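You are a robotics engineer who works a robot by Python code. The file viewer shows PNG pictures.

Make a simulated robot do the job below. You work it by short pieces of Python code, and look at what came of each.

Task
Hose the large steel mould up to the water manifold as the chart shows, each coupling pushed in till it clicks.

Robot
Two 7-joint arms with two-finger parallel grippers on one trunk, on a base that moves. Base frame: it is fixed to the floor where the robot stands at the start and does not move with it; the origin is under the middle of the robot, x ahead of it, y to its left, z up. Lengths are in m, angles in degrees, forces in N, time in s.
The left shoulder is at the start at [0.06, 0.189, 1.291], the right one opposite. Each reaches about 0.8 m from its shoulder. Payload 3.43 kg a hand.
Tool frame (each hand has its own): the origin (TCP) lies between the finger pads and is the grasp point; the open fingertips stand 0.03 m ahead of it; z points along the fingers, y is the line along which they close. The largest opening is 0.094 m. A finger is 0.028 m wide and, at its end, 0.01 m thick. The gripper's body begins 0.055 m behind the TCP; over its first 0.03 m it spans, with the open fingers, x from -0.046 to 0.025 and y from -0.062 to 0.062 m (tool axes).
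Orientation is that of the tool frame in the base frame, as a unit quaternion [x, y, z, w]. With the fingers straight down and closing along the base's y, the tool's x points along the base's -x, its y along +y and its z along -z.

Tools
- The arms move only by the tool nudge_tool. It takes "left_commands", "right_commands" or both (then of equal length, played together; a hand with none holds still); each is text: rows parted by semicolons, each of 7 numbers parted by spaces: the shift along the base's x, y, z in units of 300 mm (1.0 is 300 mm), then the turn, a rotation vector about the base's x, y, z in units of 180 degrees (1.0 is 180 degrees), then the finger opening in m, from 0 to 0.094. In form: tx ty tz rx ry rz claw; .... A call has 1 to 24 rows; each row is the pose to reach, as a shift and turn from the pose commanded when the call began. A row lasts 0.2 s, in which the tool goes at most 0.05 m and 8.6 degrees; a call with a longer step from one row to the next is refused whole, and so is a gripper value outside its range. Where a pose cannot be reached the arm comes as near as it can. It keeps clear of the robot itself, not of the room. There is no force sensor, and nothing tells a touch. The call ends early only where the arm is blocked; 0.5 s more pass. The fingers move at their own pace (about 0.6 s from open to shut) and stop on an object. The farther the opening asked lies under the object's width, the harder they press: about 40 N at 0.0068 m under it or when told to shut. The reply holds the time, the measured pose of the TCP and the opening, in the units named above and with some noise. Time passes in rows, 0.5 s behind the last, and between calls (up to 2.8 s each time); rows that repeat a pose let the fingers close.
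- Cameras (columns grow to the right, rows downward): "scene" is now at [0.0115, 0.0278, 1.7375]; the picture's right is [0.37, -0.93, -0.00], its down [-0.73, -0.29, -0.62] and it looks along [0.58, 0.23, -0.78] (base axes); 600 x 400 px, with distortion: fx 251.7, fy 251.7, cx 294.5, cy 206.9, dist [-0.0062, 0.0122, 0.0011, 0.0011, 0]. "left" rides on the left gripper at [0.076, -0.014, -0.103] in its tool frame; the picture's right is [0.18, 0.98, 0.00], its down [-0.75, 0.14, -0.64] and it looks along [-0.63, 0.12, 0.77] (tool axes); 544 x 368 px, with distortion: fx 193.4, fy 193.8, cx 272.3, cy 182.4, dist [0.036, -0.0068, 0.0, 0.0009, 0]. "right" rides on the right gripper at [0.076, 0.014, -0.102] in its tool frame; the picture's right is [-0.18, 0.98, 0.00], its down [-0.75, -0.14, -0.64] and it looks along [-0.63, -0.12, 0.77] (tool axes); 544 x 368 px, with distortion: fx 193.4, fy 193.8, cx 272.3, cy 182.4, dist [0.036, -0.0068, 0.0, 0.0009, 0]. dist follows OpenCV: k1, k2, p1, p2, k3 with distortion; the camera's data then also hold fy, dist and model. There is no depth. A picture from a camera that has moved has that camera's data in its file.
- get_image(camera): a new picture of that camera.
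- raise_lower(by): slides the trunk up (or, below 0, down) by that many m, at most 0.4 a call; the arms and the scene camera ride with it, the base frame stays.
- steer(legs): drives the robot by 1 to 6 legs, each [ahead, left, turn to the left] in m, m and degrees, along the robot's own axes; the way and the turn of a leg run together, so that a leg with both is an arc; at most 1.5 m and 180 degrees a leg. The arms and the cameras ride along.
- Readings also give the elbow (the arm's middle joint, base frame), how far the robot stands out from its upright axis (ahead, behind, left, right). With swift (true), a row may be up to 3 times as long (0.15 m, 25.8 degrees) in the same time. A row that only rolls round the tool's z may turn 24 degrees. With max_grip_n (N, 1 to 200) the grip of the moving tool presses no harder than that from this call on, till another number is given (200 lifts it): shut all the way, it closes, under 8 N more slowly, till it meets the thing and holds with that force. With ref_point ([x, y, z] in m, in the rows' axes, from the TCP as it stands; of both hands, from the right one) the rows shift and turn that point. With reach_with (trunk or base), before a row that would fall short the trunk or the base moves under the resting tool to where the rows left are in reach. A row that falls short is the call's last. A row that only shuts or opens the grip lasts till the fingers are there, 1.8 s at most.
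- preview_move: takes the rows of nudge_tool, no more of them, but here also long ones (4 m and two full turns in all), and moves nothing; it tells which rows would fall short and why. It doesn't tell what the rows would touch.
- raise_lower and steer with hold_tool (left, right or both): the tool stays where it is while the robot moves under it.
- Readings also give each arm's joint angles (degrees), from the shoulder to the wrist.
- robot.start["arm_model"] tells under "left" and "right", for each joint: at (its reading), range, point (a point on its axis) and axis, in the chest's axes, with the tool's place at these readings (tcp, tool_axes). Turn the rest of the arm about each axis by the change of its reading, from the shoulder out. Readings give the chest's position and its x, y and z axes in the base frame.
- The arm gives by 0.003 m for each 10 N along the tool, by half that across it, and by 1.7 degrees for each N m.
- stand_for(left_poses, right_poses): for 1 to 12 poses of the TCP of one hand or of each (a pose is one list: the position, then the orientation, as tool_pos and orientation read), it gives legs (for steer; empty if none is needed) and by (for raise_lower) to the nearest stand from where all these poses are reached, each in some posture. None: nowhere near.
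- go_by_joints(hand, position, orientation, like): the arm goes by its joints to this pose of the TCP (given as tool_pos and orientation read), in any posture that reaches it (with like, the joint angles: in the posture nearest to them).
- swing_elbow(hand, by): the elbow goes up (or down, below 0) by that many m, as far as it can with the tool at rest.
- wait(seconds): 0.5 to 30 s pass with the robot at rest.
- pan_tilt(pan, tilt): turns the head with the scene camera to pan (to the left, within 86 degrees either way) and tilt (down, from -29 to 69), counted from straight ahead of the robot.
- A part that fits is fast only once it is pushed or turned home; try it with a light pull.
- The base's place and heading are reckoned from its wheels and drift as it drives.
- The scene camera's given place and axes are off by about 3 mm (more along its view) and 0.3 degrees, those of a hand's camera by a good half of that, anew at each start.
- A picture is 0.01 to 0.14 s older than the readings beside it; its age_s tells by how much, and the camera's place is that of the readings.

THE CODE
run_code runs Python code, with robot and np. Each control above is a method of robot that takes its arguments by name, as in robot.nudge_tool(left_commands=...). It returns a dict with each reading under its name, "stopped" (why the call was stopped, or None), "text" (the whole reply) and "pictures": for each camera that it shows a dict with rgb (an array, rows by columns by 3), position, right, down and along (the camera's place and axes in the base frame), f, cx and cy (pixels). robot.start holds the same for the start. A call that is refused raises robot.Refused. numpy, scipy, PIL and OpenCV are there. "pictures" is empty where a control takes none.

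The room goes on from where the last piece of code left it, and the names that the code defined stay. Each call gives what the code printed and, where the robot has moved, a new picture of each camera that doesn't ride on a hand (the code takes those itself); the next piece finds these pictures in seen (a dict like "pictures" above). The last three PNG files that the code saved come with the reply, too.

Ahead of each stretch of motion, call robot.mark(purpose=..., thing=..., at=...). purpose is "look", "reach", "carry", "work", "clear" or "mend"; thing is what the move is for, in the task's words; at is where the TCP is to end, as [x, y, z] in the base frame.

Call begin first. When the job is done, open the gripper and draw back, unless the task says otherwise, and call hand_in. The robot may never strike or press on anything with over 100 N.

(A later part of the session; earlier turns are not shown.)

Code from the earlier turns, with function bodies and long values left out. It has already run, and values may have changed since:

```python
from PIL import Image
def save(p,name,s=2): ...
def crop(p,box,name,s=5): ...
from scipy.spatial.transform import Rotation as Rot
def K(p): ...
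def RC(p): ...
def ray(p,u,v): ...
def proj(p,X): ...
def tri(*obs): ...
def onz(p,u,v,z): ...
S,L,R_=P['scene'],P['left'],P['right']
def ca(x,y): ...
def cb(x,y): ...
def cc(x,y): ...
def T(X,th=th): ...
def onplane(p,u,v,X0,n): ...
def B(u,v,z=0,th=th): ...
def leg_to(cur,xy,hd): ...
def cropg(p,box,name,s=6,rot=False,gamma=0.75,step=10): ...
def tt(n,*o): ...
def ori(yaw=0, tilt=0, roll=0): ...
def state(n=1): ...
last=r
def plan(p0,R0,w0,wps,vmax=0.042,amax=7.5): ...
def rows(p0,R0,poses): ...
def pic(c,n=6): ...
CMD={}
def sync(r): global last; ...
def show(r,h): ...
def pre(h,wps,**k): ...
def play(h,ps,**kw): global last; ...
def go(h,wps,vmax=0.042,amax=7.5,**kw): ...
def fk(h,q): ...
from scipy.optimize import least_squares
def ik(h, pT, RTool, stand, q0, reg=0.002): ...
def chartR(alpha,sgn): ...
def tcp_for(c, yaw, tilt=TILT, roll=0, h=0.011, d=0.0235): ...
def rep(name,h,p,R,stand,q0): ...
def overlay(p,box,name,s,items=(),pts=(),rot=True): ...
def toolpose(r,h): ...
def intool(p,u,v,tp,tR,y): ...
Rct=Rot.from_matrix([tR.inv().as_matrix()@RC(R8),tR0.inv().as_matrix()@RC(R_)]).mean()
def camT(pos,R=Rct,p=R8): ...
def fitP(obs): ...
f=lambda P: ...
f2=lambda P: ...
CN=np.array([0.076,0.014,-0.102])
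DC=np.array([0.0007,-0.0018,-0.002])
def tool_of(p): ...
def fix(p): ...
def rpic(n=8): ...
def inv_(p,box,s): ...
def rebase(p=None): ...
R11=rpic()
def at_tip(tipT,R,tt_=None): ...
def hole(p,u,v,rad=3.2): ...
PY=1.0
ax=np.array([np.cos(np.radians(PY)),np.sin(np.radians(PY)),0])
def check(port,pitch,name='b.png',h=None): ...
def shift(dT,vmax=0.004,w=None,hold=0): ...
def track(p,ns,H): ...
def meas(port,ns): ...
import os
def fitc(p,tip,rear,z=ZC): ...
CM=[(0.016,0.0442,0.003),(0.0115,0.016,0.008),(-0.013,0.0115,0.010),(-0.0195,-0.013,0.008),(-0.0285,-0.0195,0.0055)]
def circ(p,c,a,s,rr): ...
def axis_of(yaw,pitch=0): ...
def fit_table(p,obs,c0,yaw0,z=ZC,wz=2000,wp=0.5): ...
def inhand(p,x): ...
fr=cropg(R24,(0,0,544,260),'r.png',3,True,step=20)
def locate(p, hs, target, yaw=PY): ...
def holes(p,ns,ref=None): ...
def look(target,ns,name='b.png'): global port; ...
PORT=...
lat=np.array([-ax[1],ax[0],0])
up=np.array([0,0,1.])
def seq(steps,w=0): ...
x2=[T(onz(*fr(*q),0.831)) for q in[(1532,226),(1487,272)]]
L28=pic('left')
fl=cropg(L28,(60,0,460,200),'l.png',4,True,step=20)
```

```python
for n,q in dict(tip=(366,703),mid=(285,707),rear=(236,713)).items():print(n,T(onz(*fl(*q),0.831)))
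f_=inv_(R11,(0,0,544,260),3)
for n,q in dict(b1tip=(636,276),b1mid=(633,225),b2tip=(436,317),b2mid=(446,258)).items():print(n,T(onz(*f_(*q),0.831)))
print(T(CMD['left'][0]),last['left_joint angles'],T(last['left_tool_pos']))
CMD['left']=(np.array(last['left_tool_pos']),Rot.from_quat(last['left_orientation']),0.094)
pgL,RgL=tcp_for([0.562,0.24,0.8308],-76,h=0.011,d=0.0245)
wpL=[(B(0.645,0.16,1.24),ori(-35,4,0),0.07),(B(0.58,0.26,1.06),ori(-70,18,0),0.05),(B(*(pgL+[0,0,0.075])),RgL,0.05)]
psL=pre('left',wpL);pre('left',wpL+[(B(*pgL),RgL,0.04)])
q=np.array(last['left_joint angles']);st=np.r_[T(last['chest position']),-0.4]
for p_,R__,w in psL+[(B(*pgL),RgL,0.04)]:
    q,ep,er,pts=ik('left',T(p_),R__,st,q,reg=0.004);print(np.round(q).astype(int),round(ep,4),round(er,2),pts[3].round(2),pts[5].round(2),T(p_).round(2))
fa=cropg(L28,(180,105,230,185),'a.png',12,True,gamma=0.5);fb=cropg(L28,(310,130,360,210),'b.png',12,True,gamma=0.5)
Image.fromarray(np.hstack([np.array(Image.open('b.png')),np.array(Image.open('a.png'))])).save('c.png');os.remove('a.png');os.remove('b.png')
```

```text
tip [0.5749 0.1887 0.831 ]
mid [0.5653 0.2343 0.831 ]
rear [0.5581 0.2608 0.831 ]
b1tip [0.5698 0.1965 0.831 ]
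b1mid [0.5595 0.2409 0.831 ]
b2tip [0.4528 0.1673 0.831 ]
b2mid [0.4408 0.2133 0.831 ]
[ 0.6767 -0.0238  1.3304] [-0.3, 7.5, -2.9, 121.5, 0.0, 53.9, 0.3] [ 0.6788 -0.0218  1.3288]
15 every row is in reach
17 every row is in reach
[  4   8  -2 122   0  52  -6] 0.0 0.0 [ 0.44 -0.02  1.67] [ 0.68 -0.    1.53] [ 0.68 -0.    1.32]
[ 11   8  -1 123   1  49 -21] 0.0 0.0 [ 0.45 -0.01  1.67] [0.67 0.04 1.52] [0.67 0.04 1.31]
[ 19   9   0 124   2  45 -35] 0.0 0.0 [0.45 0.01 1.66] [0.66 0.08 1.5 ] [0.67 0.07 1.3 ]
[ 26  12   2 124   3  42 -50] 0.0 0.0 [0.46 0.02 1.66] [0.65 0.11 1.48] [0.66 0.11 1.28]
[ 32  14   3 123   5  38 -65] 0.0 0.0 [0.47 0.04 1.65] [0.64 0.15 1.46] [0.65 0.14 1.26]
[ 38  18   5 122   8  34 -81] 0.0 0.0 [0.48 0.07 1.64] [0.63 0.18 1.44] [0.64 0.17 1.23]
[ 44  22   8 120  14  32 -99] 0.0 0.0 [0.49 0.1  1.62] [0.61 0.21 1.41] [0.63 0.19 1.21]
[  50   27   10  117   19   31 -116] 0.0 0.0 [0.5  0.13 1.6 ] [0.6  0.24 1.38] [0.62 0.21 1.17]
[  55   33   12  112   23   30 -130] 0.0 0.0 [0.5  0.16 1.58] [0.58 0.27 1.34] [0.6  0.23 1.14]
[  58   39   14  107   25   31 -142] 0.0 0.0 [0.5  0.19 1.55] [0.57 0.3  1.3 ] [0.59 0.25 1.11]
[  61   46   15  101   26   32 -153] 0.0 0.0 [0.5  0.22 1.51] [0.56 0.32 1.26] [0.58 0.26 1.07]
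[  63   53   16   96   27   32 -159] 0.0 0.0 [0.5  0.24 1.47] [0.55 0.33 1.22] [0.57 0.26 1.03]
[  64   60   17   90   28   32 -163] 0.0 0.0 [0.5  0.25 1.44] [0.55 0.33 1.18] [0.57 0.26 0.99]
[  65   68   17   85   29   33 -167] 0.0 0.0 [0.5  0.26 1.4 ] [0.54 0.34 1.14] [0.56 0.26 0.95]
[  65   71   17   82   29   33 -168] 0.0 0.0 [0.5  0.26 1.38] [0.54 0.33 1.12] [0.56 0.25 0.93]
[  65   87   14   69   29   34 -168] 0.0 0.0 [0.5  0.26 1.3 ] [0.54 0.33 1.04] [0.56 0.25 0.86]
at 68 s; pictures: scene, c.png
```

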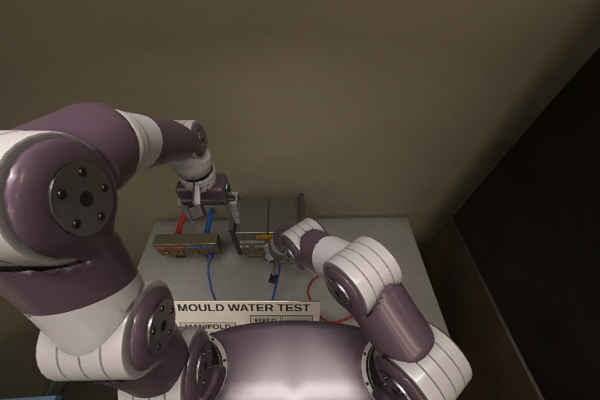

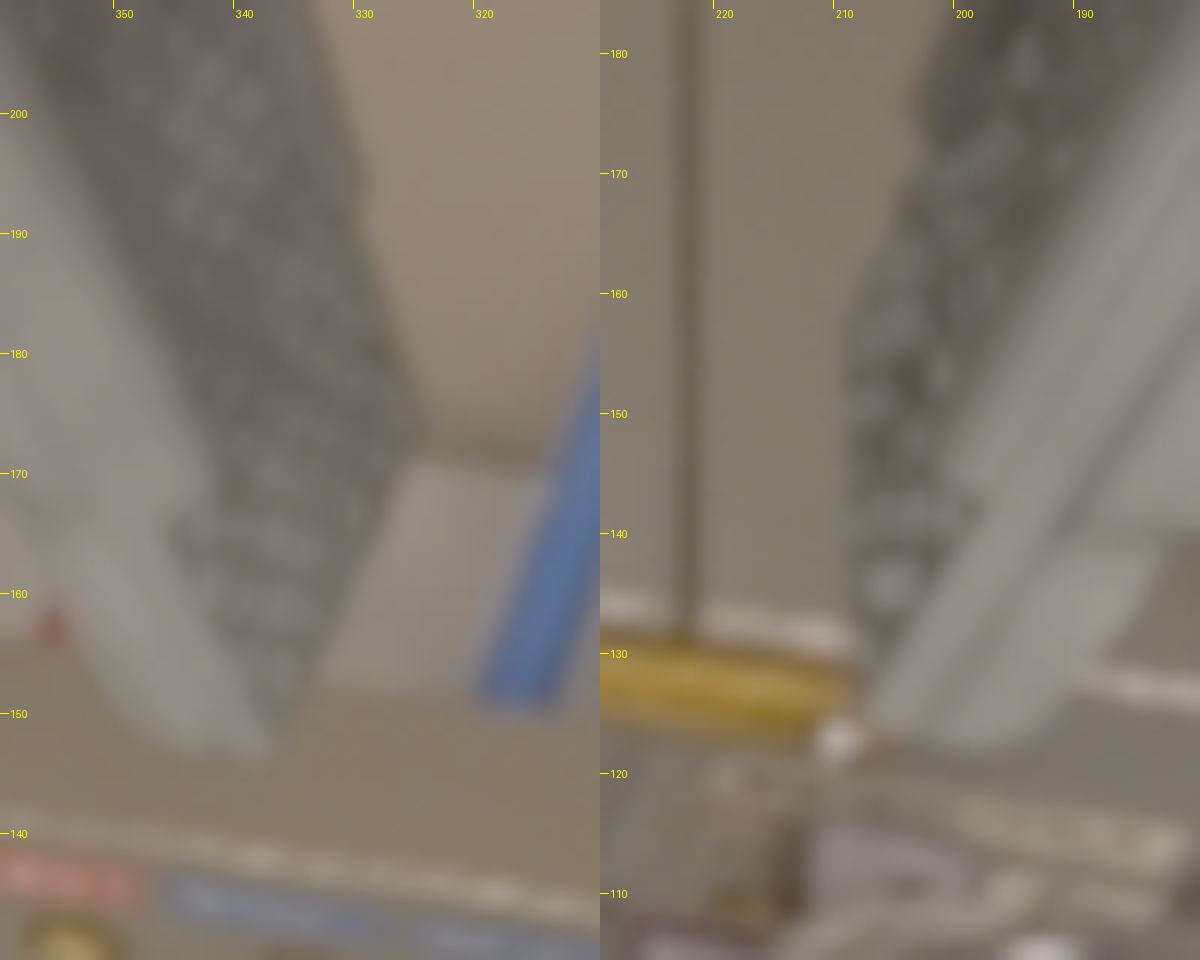

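```python
tpL0,tRL0=toolpose(robot.start,'left');tpL1,tRL1=toolpose(last,'left')
RctL=Rot.from_matrix([tRL0.inv().as_matrix()@RC(L),tRL1.inv().as_matrix()@RC(L28)]).mean();print(RctL.as_matrix())
CNL=np.array([0.076,-0.014,-0.103]);ctl=camT(CNL,RctL,L28)
obs=[(0.0136,0.047,(335.6,146.3)),(0.0136,-0.047,(207.6,123.6)),(-0.0136,0.047,(323.7,174)),(-0.0136,-0.047,(209,157.5))]
f=lambda P:np.concatenate([proj(ctl,P+[x_,y+np.sign(y)*0.0016,0.030])-uv for x_,y,uv in obs])
s=least_squares(f,[0,0,0]);print('left cam offset',-s.x,s.fun)
CAL={'right':(CN,Rct,DC),'left':(CNL,RctL,-s.x*[1,1,0.9])}
def tool_of(p):
    cn,rc,dc=CAL[p.get('hand','right')];R=Rot.from_matrix(RC(p))*rc.inv();return np.array(p.get('pos0',p['position']))-R.apply(cn),R
def hpic(h,n=8):
    p=pic(h,n);p['hand']=h;p['pos0']=np.array(p['position']);p['position']=p['pos0']+tool_of(p)[1].apply(CAL[h][2]);return p
def rebase(p):
    h=p.get('hand','right');a,b=tool_of(p);CMD[h]=(a,b,CMD[h][2])
def play2(psL,psR,**kw):
    global last
    n=max(len(psL),len(psR));psL=psL+[psL[-1]]*(n-len(psL));psR=psR+[psR[-1]]*(n-len(psR));assert n<=24
    r=robot.nudge_tool(left_commands=rows(*CMD['left'][:2],psL),right_commands=rows(*CMD['right'][:2],psR),**kw);last=r
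    CMD['left']=psL[-1];CMD['right']=psR[-1];show(r,'left');show(r,'right')
    if r['stopped']:print(r['text']);sync(r)
    return r
p0,R0,_=CMD['right'];p1=p0+B(*(ax*0.004))
psR=[(p1,R0,0.0),(p1,R0,0.04)]+plan(p1,R0,0.04,[(p1+B(-0.02,0,0.05),R0,0.04),(B(0.725,-0.22,1.02),ori(-10,12,0),0.045),(B(0.73,-0.35,1.04),ori(-45,12,0),0.05),(B(0.765,-0.44,1.0),ori(-65,20,0),0.05)])
print(len(psR),robot.preview_move(right_commands=rows(p0,R0,psR))['text'])
robot.mark(purpose='reach',thing='black hose coupling (right hand lets go of the blue one)',at=B(*pgL).tolist())
r=play2(psL,psR)
L29=hpic('left');R29=rpic();S29=pic('scene')
fl=cropg(L29,(0,0,544,260),'l.png',3,True,step=20);fr=cropg(R29,(0,0,544,260),'r.png',3,True,step=20);f29=cropg(L29,(245,35,315,135),'b.png',10,True,gamma=0.55)
```

```text
[[ 0.1838 -0.7531 -0.6317]
 [ 0.983   0.1416  0.1171]
 [ 0.0013 -0.6425  0.7663]]
left cam offset [ 0.0028  0.0004 -0.0003] [ 0.3652  0.2802  0.0769  0.7381 -0.1856  0.0581 -0.295  -1.1792]
15 every row is in reach
t 72.8 left T [0.5548 0.2499 0.933 ] yaw,tilt,roll [-75.7  25.2   0.1] w 0.0499 q [65.0, 67.9, 20.2, 81.3, 28.9, 34.0, -168.1] elb [0.4966 0.2601 1.3779] chest [ 0.3092 -0.2083  1.349 ] stopped None
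t 72.8 right T [ 0.7645 -0.4437  1.0026] yaw,tilt,roll [-65.   20.3  -0.4] w 0.0493 q [-2.9, 35.1, 55.9, 70.6, -60.9, 21.6, 125.9] elb [ 0.6156 -0.3868  1.4439] chest [ 0.3092 -0.2083  1.349 ] stopped None
at 73 s; pictures: scene, l.png, r.png, b.png
```

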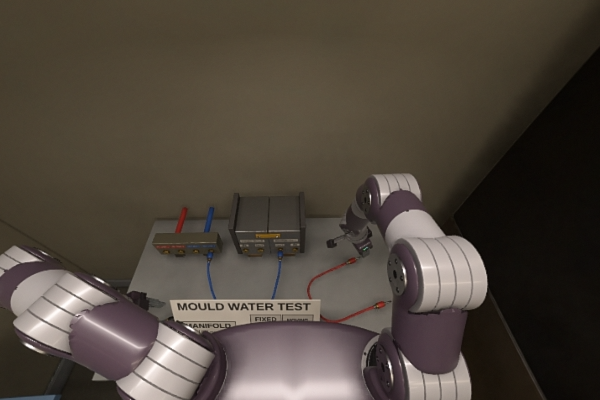

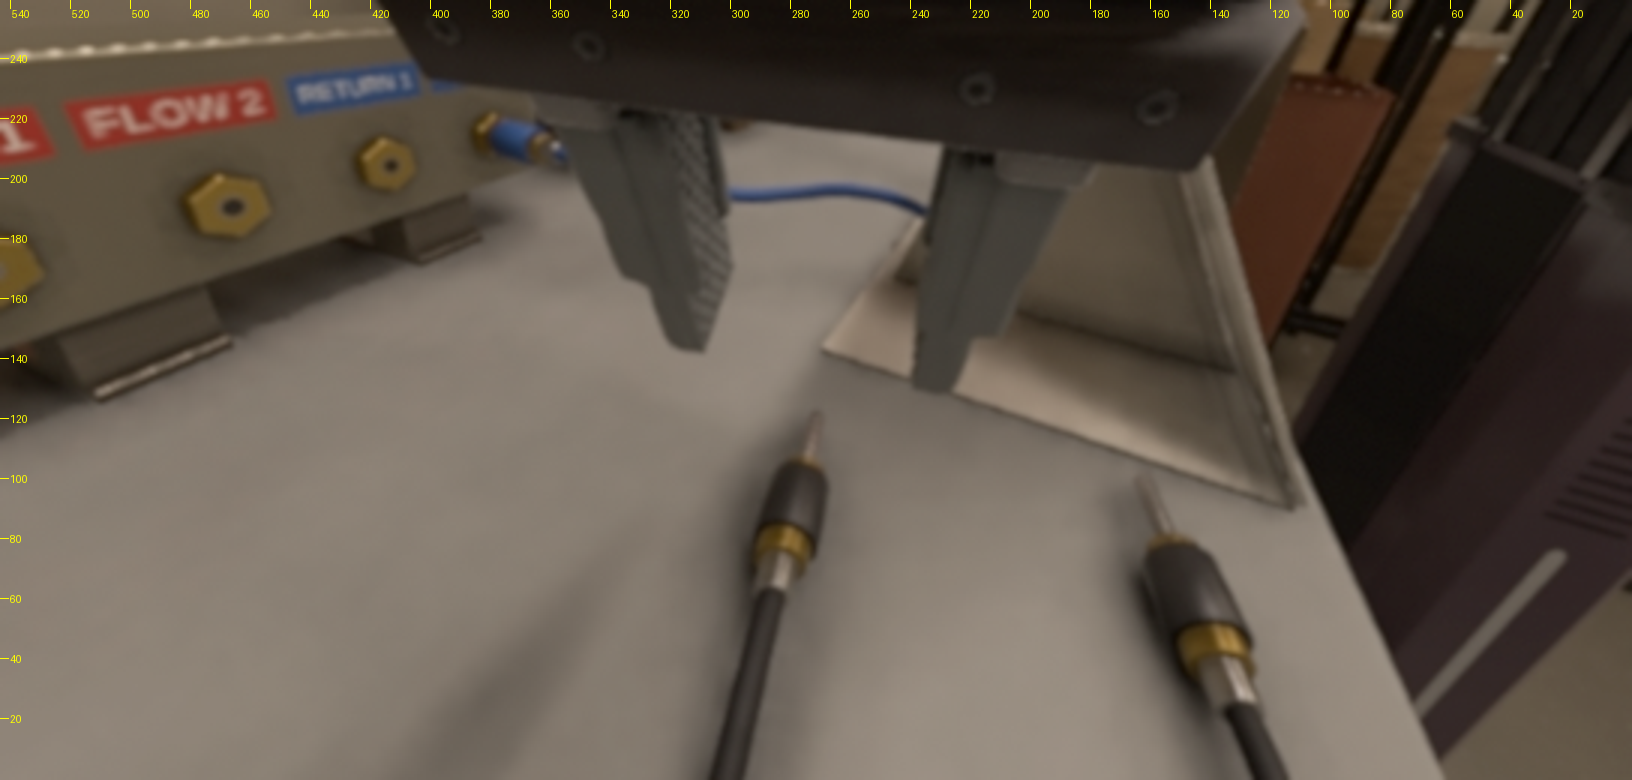

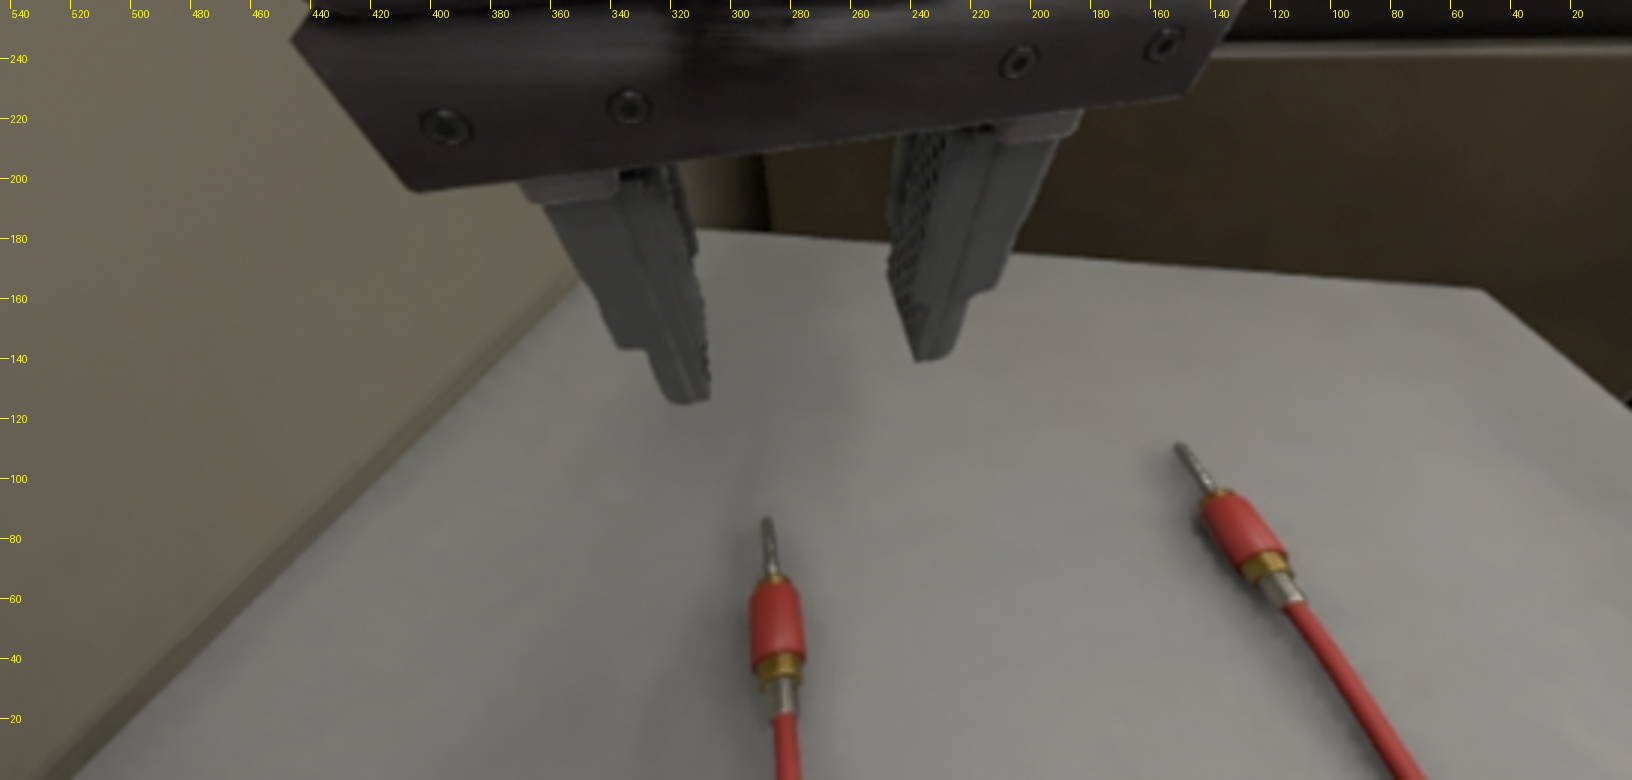

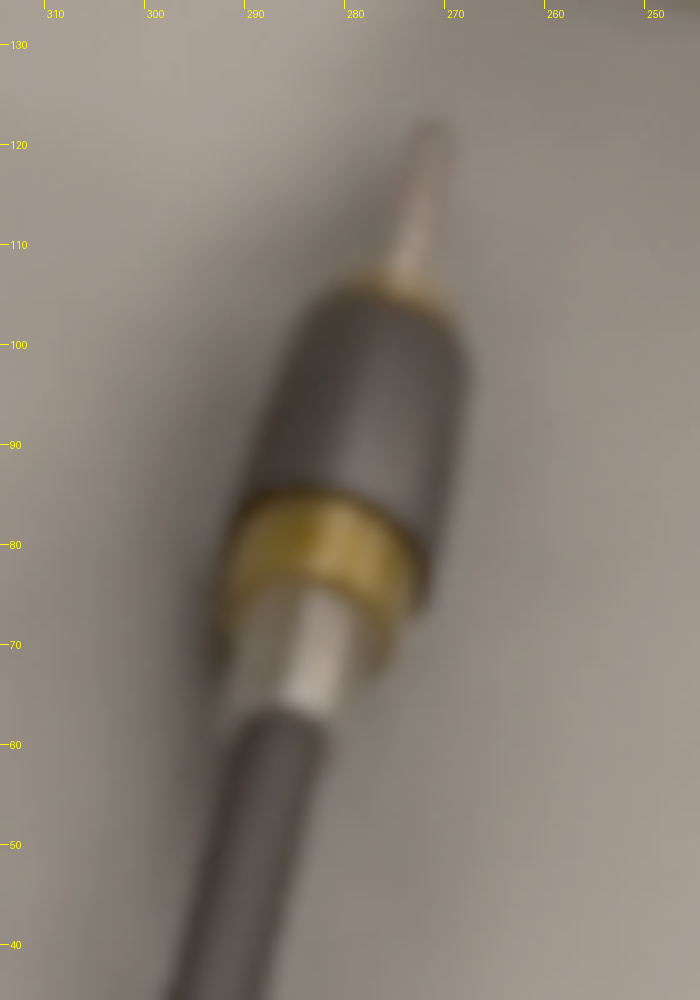

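```python
obs+=[(0.0136,0.025,fl(704,352)[1:]),(0.0136,-0.025,fl(912,388)[1:]),(-0.0136,0.025,fl(733,265)[1:])]
s=least_squares(f,[0,0,0]);print('left cam offset',-s.x,s.fun.round(1))
x=fit_table(L29,dict(tip=(271.1,122.8),slf=(276.7,105.6),slr=(281.8,85.8),fer=(286.7,64.2)),[0.563,0.238],-77)
fit_table(L29,dict(tip=(271.1,122.8),slf=(276.7,105.6),slr=(281.8,85.8),fer=(286.7,64.2)),[0.563,0.238],-77,wz=50,wp=5)
print('plate corner',T(onz(*fl(822,348),0.8235)),T(onz(*fl(1296,508),0.8235)),'F2',T(onz(*fl(233,207),0.8863)),PORT['F2'])
overlay(L29,(255,50,300,130),'b.png',12,[(B(*x[:3]),axis_of(*x[3:]),CM)])
rebase(L29)
pg,Rg=tcp_for(x[:3],x[3],h=0.011,d=0.0235)
wp=[(B(*(pg+[0,0,0.025])),Rg,0.04),(B(*pg),Rg,0.038)]
ps=pre('left',wp,vmax=0.02)
```

```text
left cam offset [ 0.0029  0.0003 -0.0002] [ 0.5  0.4  0.3  0.9 -0.1  0.2 -0.1 -1.1  0.   0.1 -0.6 -0.  -0.  -0.6]
fit [  0.5626   0.2359   0.8308 -76.8841   0.5369] [ 0.01 -0.31 -0.07  0.42  0.29 -0.69 -0.21  0.46  0.04  0.27]
fit [  0.5619   0.2377   0.833  -76.804   -0.0001] [-0.02 -0.21 -0.09  0.59  0.29 -0.64 -0.18  0.25  0.11 -0.  ]
plate corner [0.5911 0.1427 0.8235] [0.4028 0.1423 0.8235] F2 [0.7954 0.2529 0.8863] [0.7965 0.2505 0.8863]
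5 every row is in reach
at 73 s; pictures: scene, b.png
```

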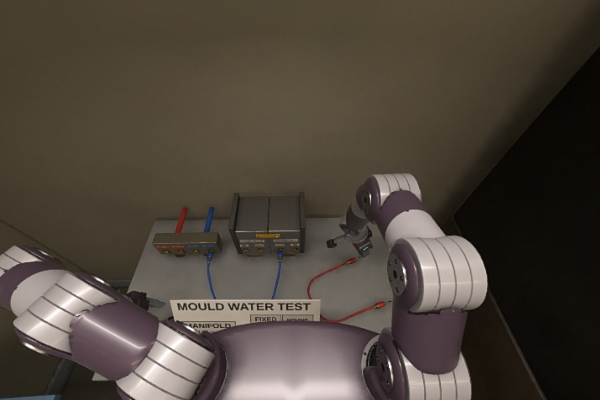

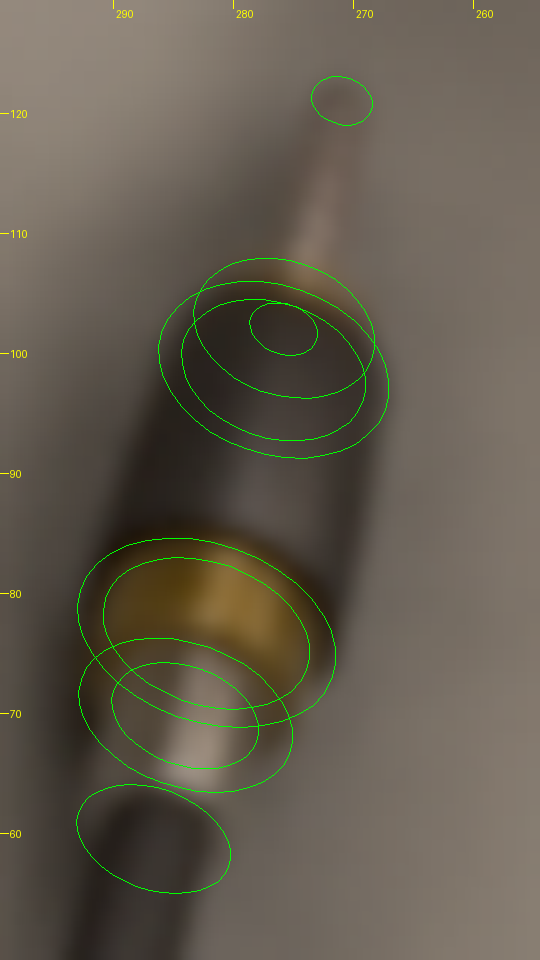

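```python
pg,Rg=tcp_for([0.5623,0.2367,0.8317],-76.8,h=0.011,d=0.024)
r=go('left',[(B(*(pg+[0,0,0.025])),Rg,0.04),(B(*pg),Rg,0.038)],vmax=0.02)
L30=hpic('left');print(T(tool_of(L30)[0]),pg)
overlay(L30,(225,100,315,200),'b.png',10,[(B(0.5623,0.2367,0.8317),axis_of(-76.8),CM)]);cropg(L30,(225,100,315,200),'a.png',10,True,gamma=0.5)
```

```text
t 74.4 left T [0.5572 0.2457 0.8544] yaw,tilt,roll [-76.9  25.1   0. ] w 0.0381 q [64.0, 83.1, 18.7, 67.7, 28.7, 33.9, -168.3] elb [0.4997 0.2514 1.2998] chest [ 0.3094 -0.2081  1.349 ] stopped None
  err [-0.0026 -0.0018 -0.0013] 0.16
[0.5581 0.2458 0.8536] [0.5598 0.2474 0.8557]
at 74 s; pictures: scene, b.png, a.png
```

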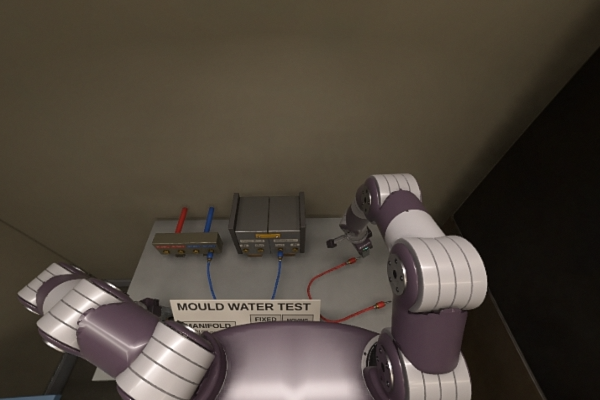

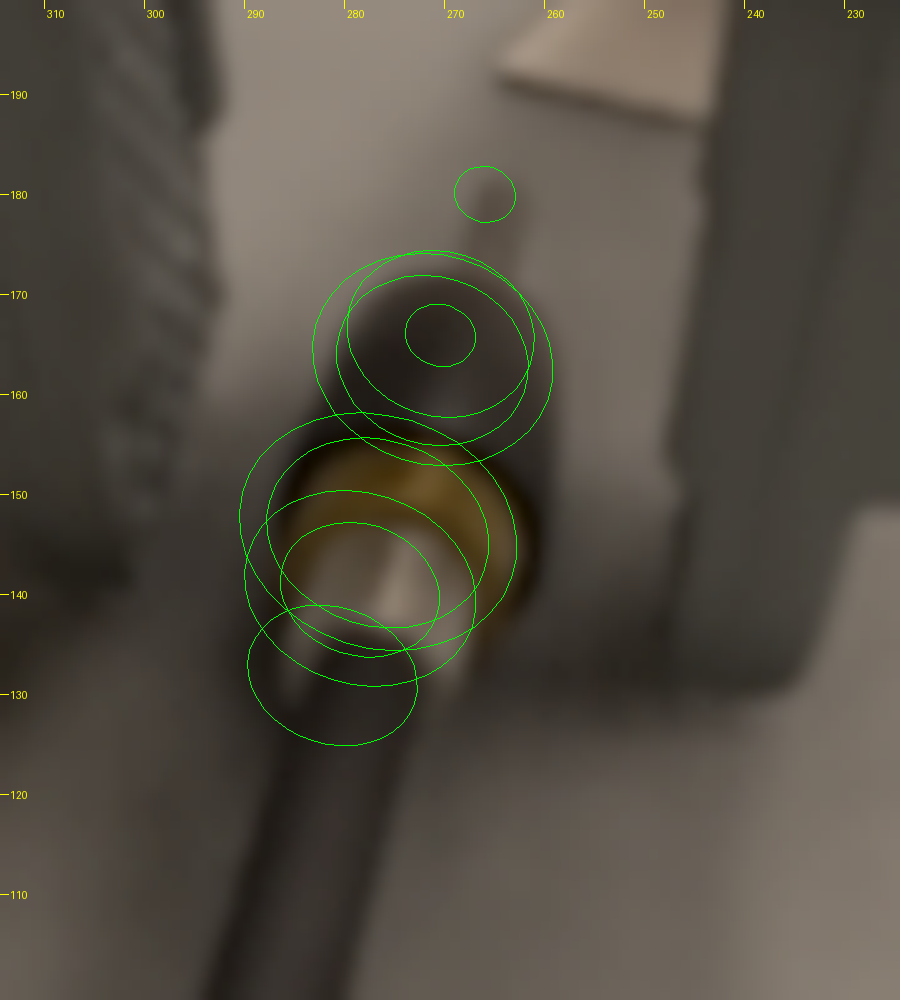

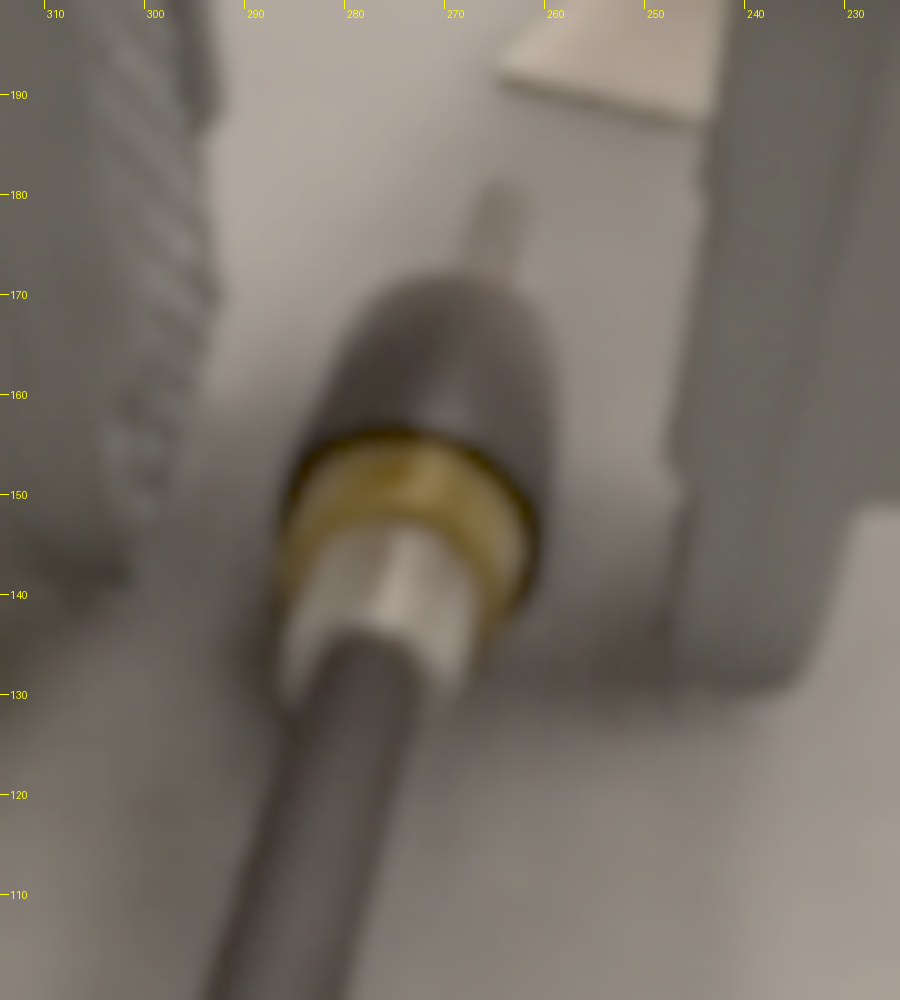

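```python
p0,R0,_=CMD['left'];r=play('left',[(p0,R0,0.0)],max_grip_n=200)
L31=hpic('left');cropg(L31,(235,100,305,200),'a.png',10,True,gamma=0.5)
robot.mark(purpose='carry',thing='black hose coupling to MOVING HALF IN',at=B(0.73,-0.21,0.91).tolist())
pT=T(p0)
wp=[(B(pT[0]+0.003,pT[1],0.90),ori(-76,24,0),0),(B(0.64,0.25,1.03),ori(-70,15,0),0),(B(0.72,0.21,1.14),ori(-62,8,0),0)]
ps=pre('left',wp)
if abs(last['left_width']-0.019)<0.002: r=play('left',ps)
Sx=pic('scene',3);Lx=hpic('left',3);cropg(Sx,(60,170,360,380),'s.png',5,step=20);cropg(Lx,(0,0,544,260),'l.png',3,True,step=20)
```

```text
t 74.9 left T [0.5578 0.2474 0.8554] yaw,tilt,roll [-77.   25.2  -0. ] w 0.0193 q [64.1, 83.3, 18.5, 67.4, 28.4, 34.1, -168.1] elb [0.4988 0.2556 1.3   ] chest [ 0.3094 -0.208   1.349 ] stopped None
  err [-0.002  -0.     -0.0003] 0.28
10 every row is in reach
t 77.5 left T [0.7177 0.2078 1.1402] yaw,tilt,roll [-62.3   8.4   0.1] w 0.0193 q [37.0, 40.8, 7.7, 98.9, 14.5, 34.6, -111.5] elb [0.5622 0.1295 1.5531] chest [ 0.3106 -0.208   1.3535] stopped None
  err [-0.0023 -0.0022  0.0002] 0.54
at 78 s; pictures: scene, a.png, s.png, l.png
```

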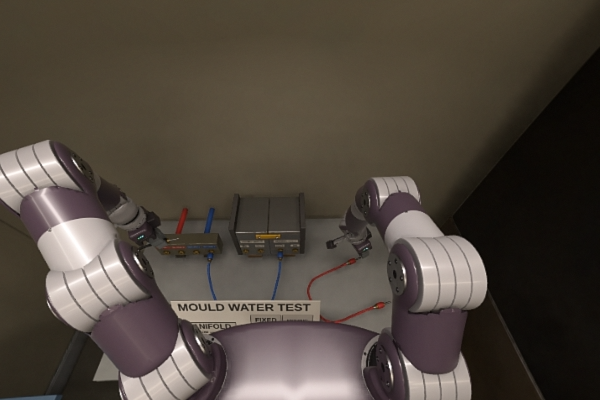

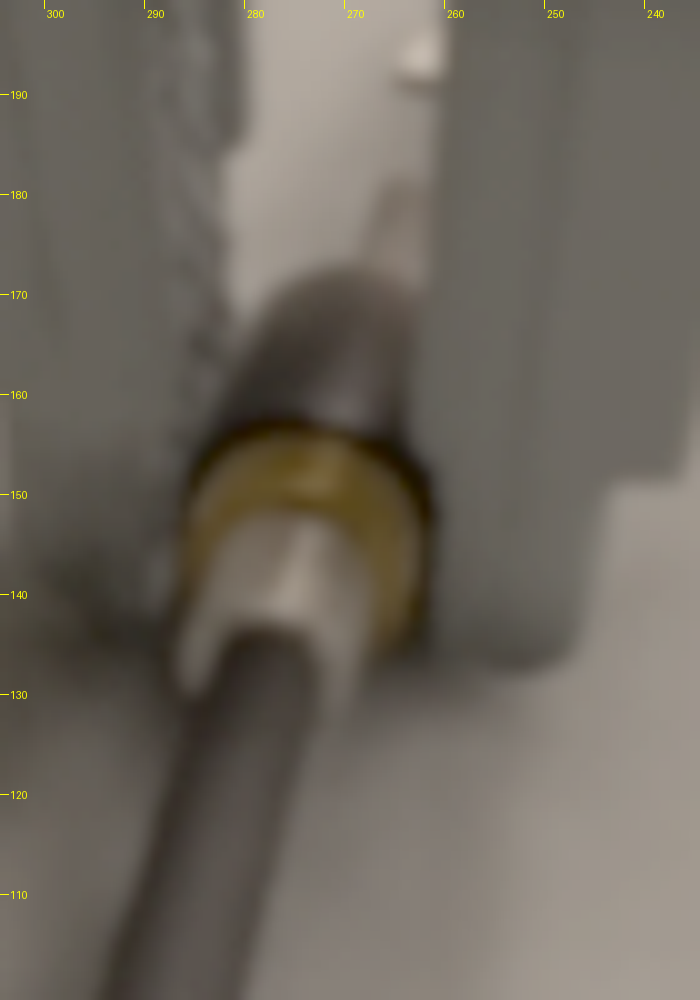

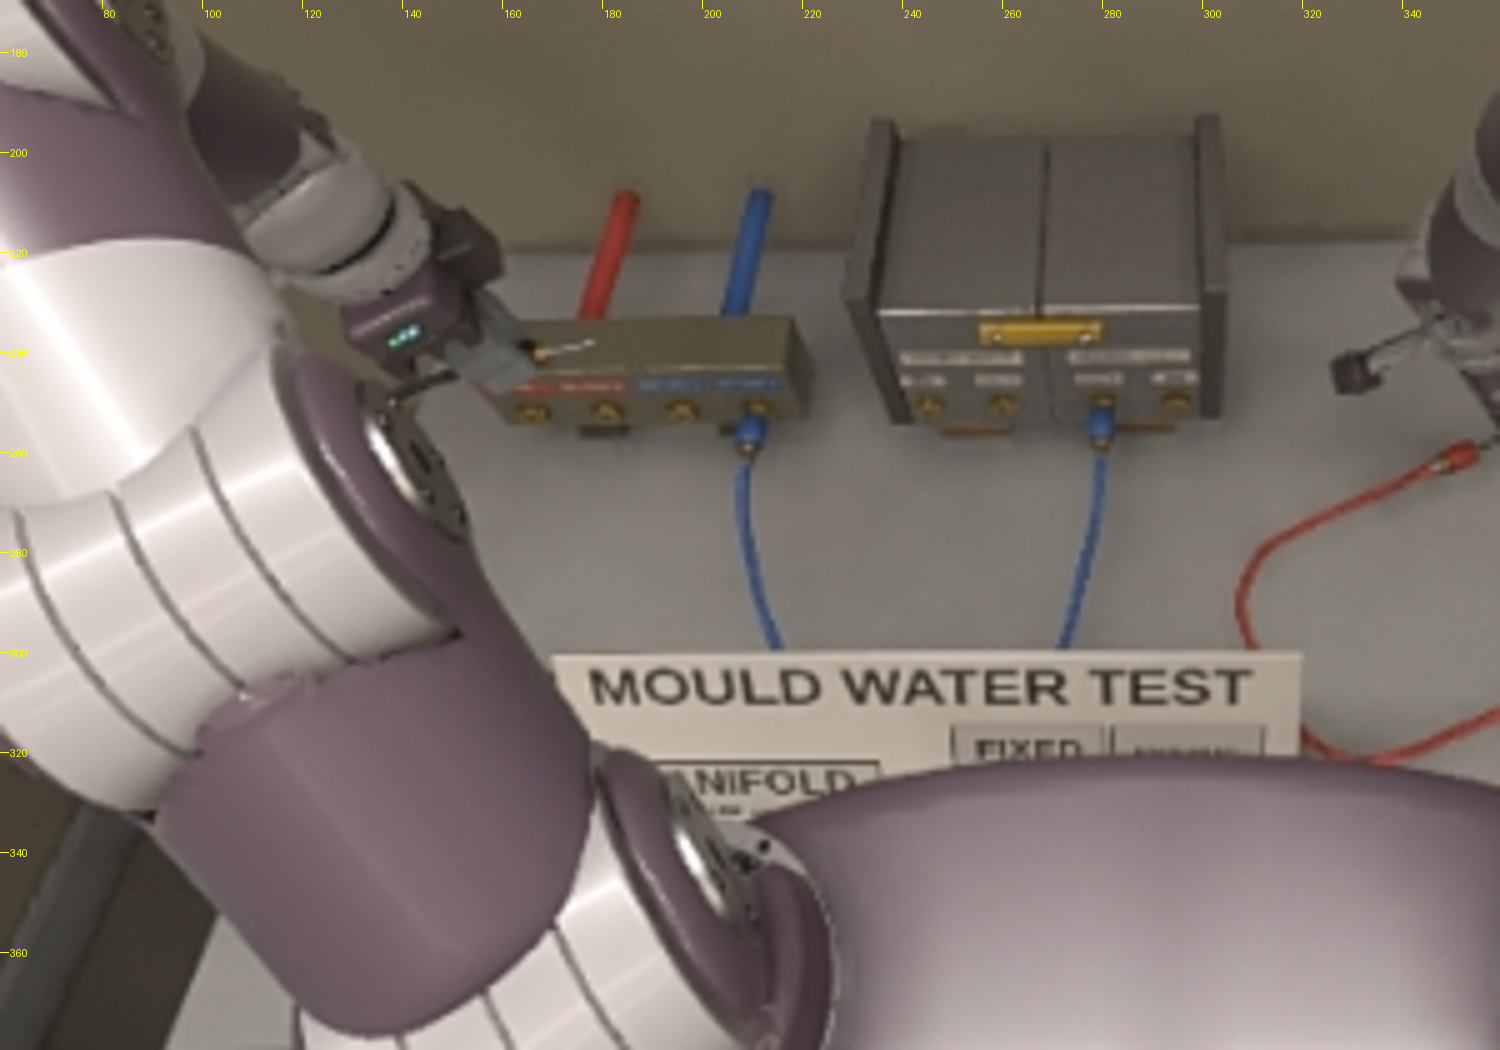

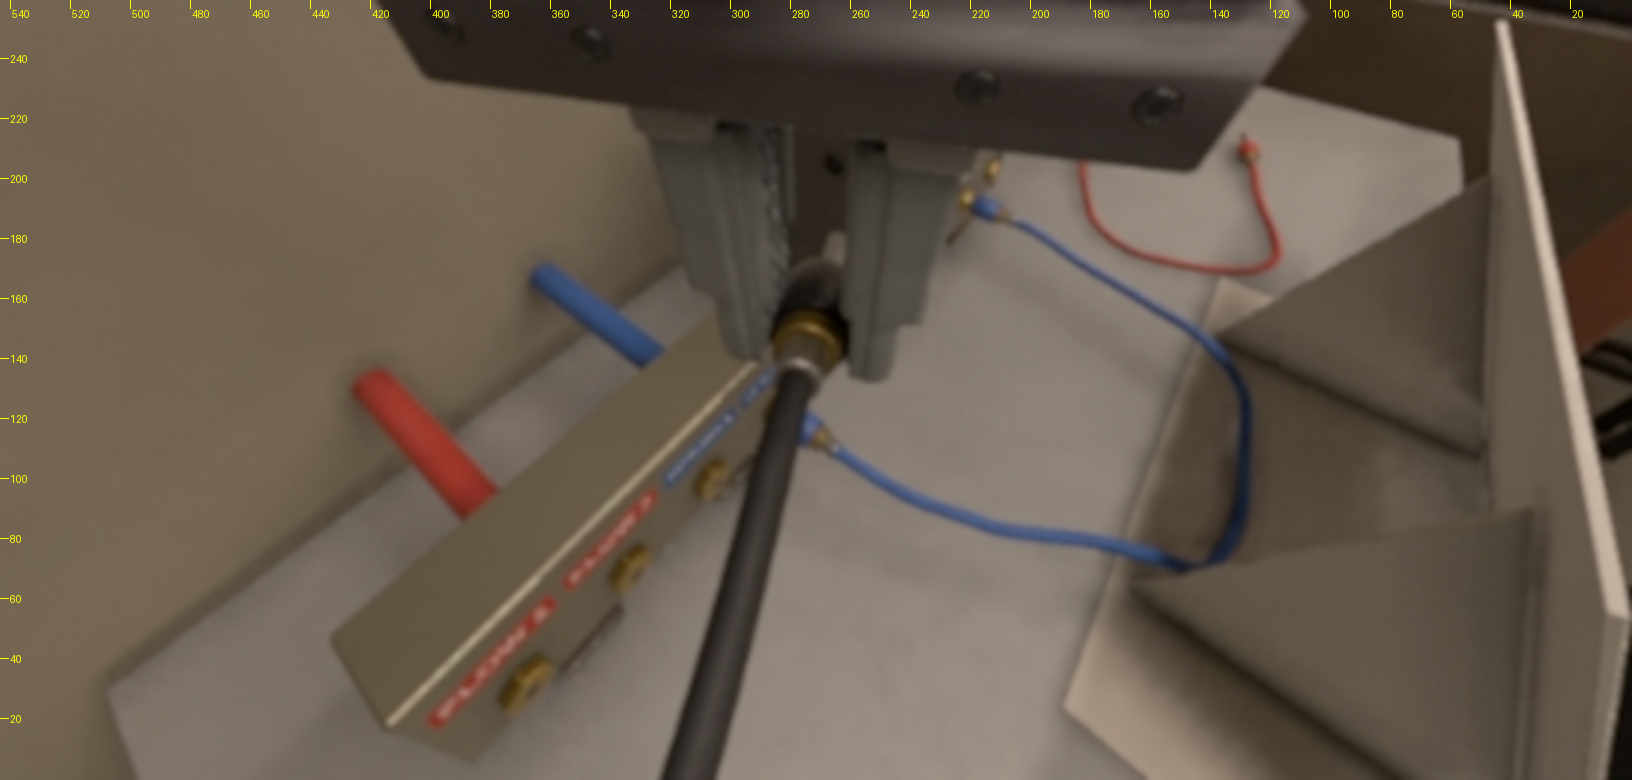

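```python
xL=fit_table(L31,dict(tip=(264.4,182.0),slf=(269.5,173.0),slr=(274.3,157.8),fer=(278.0,138.2)),[0.562,0.2367],-77,z=0.830,wz=300,wp=2)
TIPT,PIT=inhand(L31,xL)
port=PORT['MI'].copy();print(port)
Rp=ori(PY,PIT,0);pp=at_tip(port-ax*0.024,Rp)
wp=[(B(0.725,0.05,1.12),ori(-55,6,0),0),(B(0.72,-0.10,1.04),ori(-35,10,0),0),(B(0.718,-0.195,0.965),ori(-8,19,0),0),(pp,Rp,0)]
ps=pre('left',wp,vmax=0.038)
q=np.array(last['left_joint angles']);st=np.r_[T(last['chest position']),-0.4]
for p_,R__,w in ps:
    q,ep,er,pts=ik('left',T(p_),R__,st,q,reg=0.004);print(np.round(q).astype(int),round(ep,4),round(er,2),pts[3].round(2),pts[5].round(2),T(p_).round(2))
```

```text
fit [  0.5615   0.2366   0.8312 -76.5322   0.0722] [ 0.27 -0.37 -0.24  0.24 -0.22 -0.25  0.21  0.22  0.35  0.14]
centre [0.0002 0.0003 0.0249] tip [-0.0398  0.0007  0.0437] pitch 25.120093229450756 side 0.46275663551863994
[ 0.8045 -0.2095  0.8863]
16 every row is in reach
[  35   40    8  101   14   33 -109] 0.0 0.0 [0.57 0.12 1.56] [0.71 0.22 1.34] [0.72 0.19 1.14]
[  31   37   10  105   15   29 -104] 0.0 0.0 [0.57 0.1  1.56] [0.71 0.18 1.34] [0.72 0.16 1.14]
[ 26  36  11 109  16  25 -98] 0.0 0.0 [0.58 0.08 1.57] [0.71 0.14 1.34] [0.72 0.12 1.13]
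[ 20  35  12 111  17  22 -93] 0.0 0.0 [0.59 0.06 1.57] [0.71 0.1  1.33] [0.72 0.09 1.13]
[ 15  34  13 113  18  18 -87] 0.0 0.0 [0.59 0.04 1.57] [0.71 0.07 1.32] [0.73 0.05 1.12]
[ 10  34  15 114  25  14 -84] 0.0 0.0 [0.6  0.02 1.56] [0.71 0.04 1.31] [0.72 0.02 1.11]
[  4  34  20 113  34  10 -84] 0.0 0.0 [ 0.61 -0.    1.55] [0.7 0.  1.3] [ 0.72 -0.02  1.09]
[ -1  32  30 107  45   8 -86] 0.0 0.0 [ 0.61 -0.02  1.54] [ 0.7  -0.03  1.28] [ 0.72 -0.05  1.08]
[ -6  29  40  99  54   6 -86] 0.0 0.0 [ 0.61 -0.05  1.52] [ 0.69 -0.06  1.26] [ 0.72 -0.08  1.06]
[-11  27  50  91  61   4 -83] 0.0 0.0 [ 0.6  -0.07  1.5 ] [ 0.69 -0.09  1.24] [ 0.72 -0.11  1.04]
[-17  24  62  81  68   2 -78] 0.0 0.0 [ 0.59 -0.09  1.48] [ 0.68 -0.11  1.22] [ 0.72 -0.13  1.02]
[-22  23  71  71  74  -1 -72] 0.0 0.0 [ 0.57 -0.1   1.45] [ 0.67 -0.14  1.2 ] [ 0.72 -0.16  1.  ]
[-27  25  77  62  78  -5 -65] 0.0 0.0 [ 0.56 -0.12  1.43] [ 0.66 -0.17  1.18] [ 0.72 -0.18  0.98]
[-31  30  81  52  81  -8 -58] 0.0 0.0 [ 0.55 -0.13  1.4 ] [ 0.65 -0.19  1.15] [ 0.72 -0.2   0.96]
[-34  39  85  39  81 -13 -50] 0.0 0.0 [ 0.55 -0.14  1.36] [ 0.64 -0.21  1.11] [ 0.72 -0.21  0.93]
[-35  44  84  33  81 -15 -47] 0.0 0.0 [ 0.54 -0.14  1.34] [ 0.64 -0.21  1.09] [ 0.73 -0.21  0.91]
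at 78 s; pictures: scene
```

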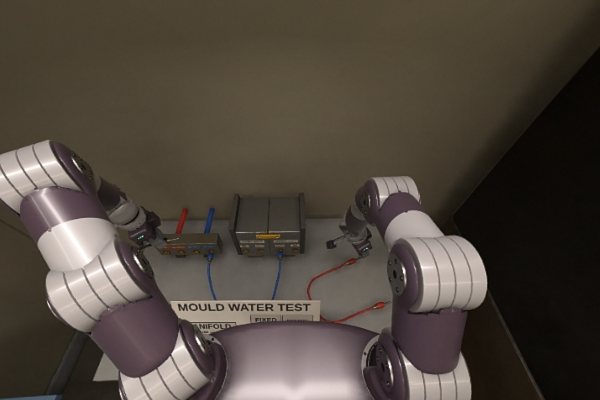

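```python
r=play('left',ps[:8])
Sx=pic('scene',4);Lx=hpic('left',3);fs=cropg(Sx,(60,170,360,380),'s.png',5,step=20);cropg(Lx,(0,0,544,260),'l.png',3,True,step=20)
```

```text
t 80.2 left T [ 0.7218 -0.0483  1.0746] yaw,tilt,roll [-42.9   8.4  -0.2] w 0.0193 q [-1.1, 32.5, 28.2, 107.3, 44.9, 8.2, -86.2] elb [ 0.6067 -0.0269  1.5358] chest [ 0.31   -0.2106  1.3544] stopped None
  err [-0.0003 -0.0018 -0.0009] 0.44
at 80 s; pictures: scene, s.png, l.png
```

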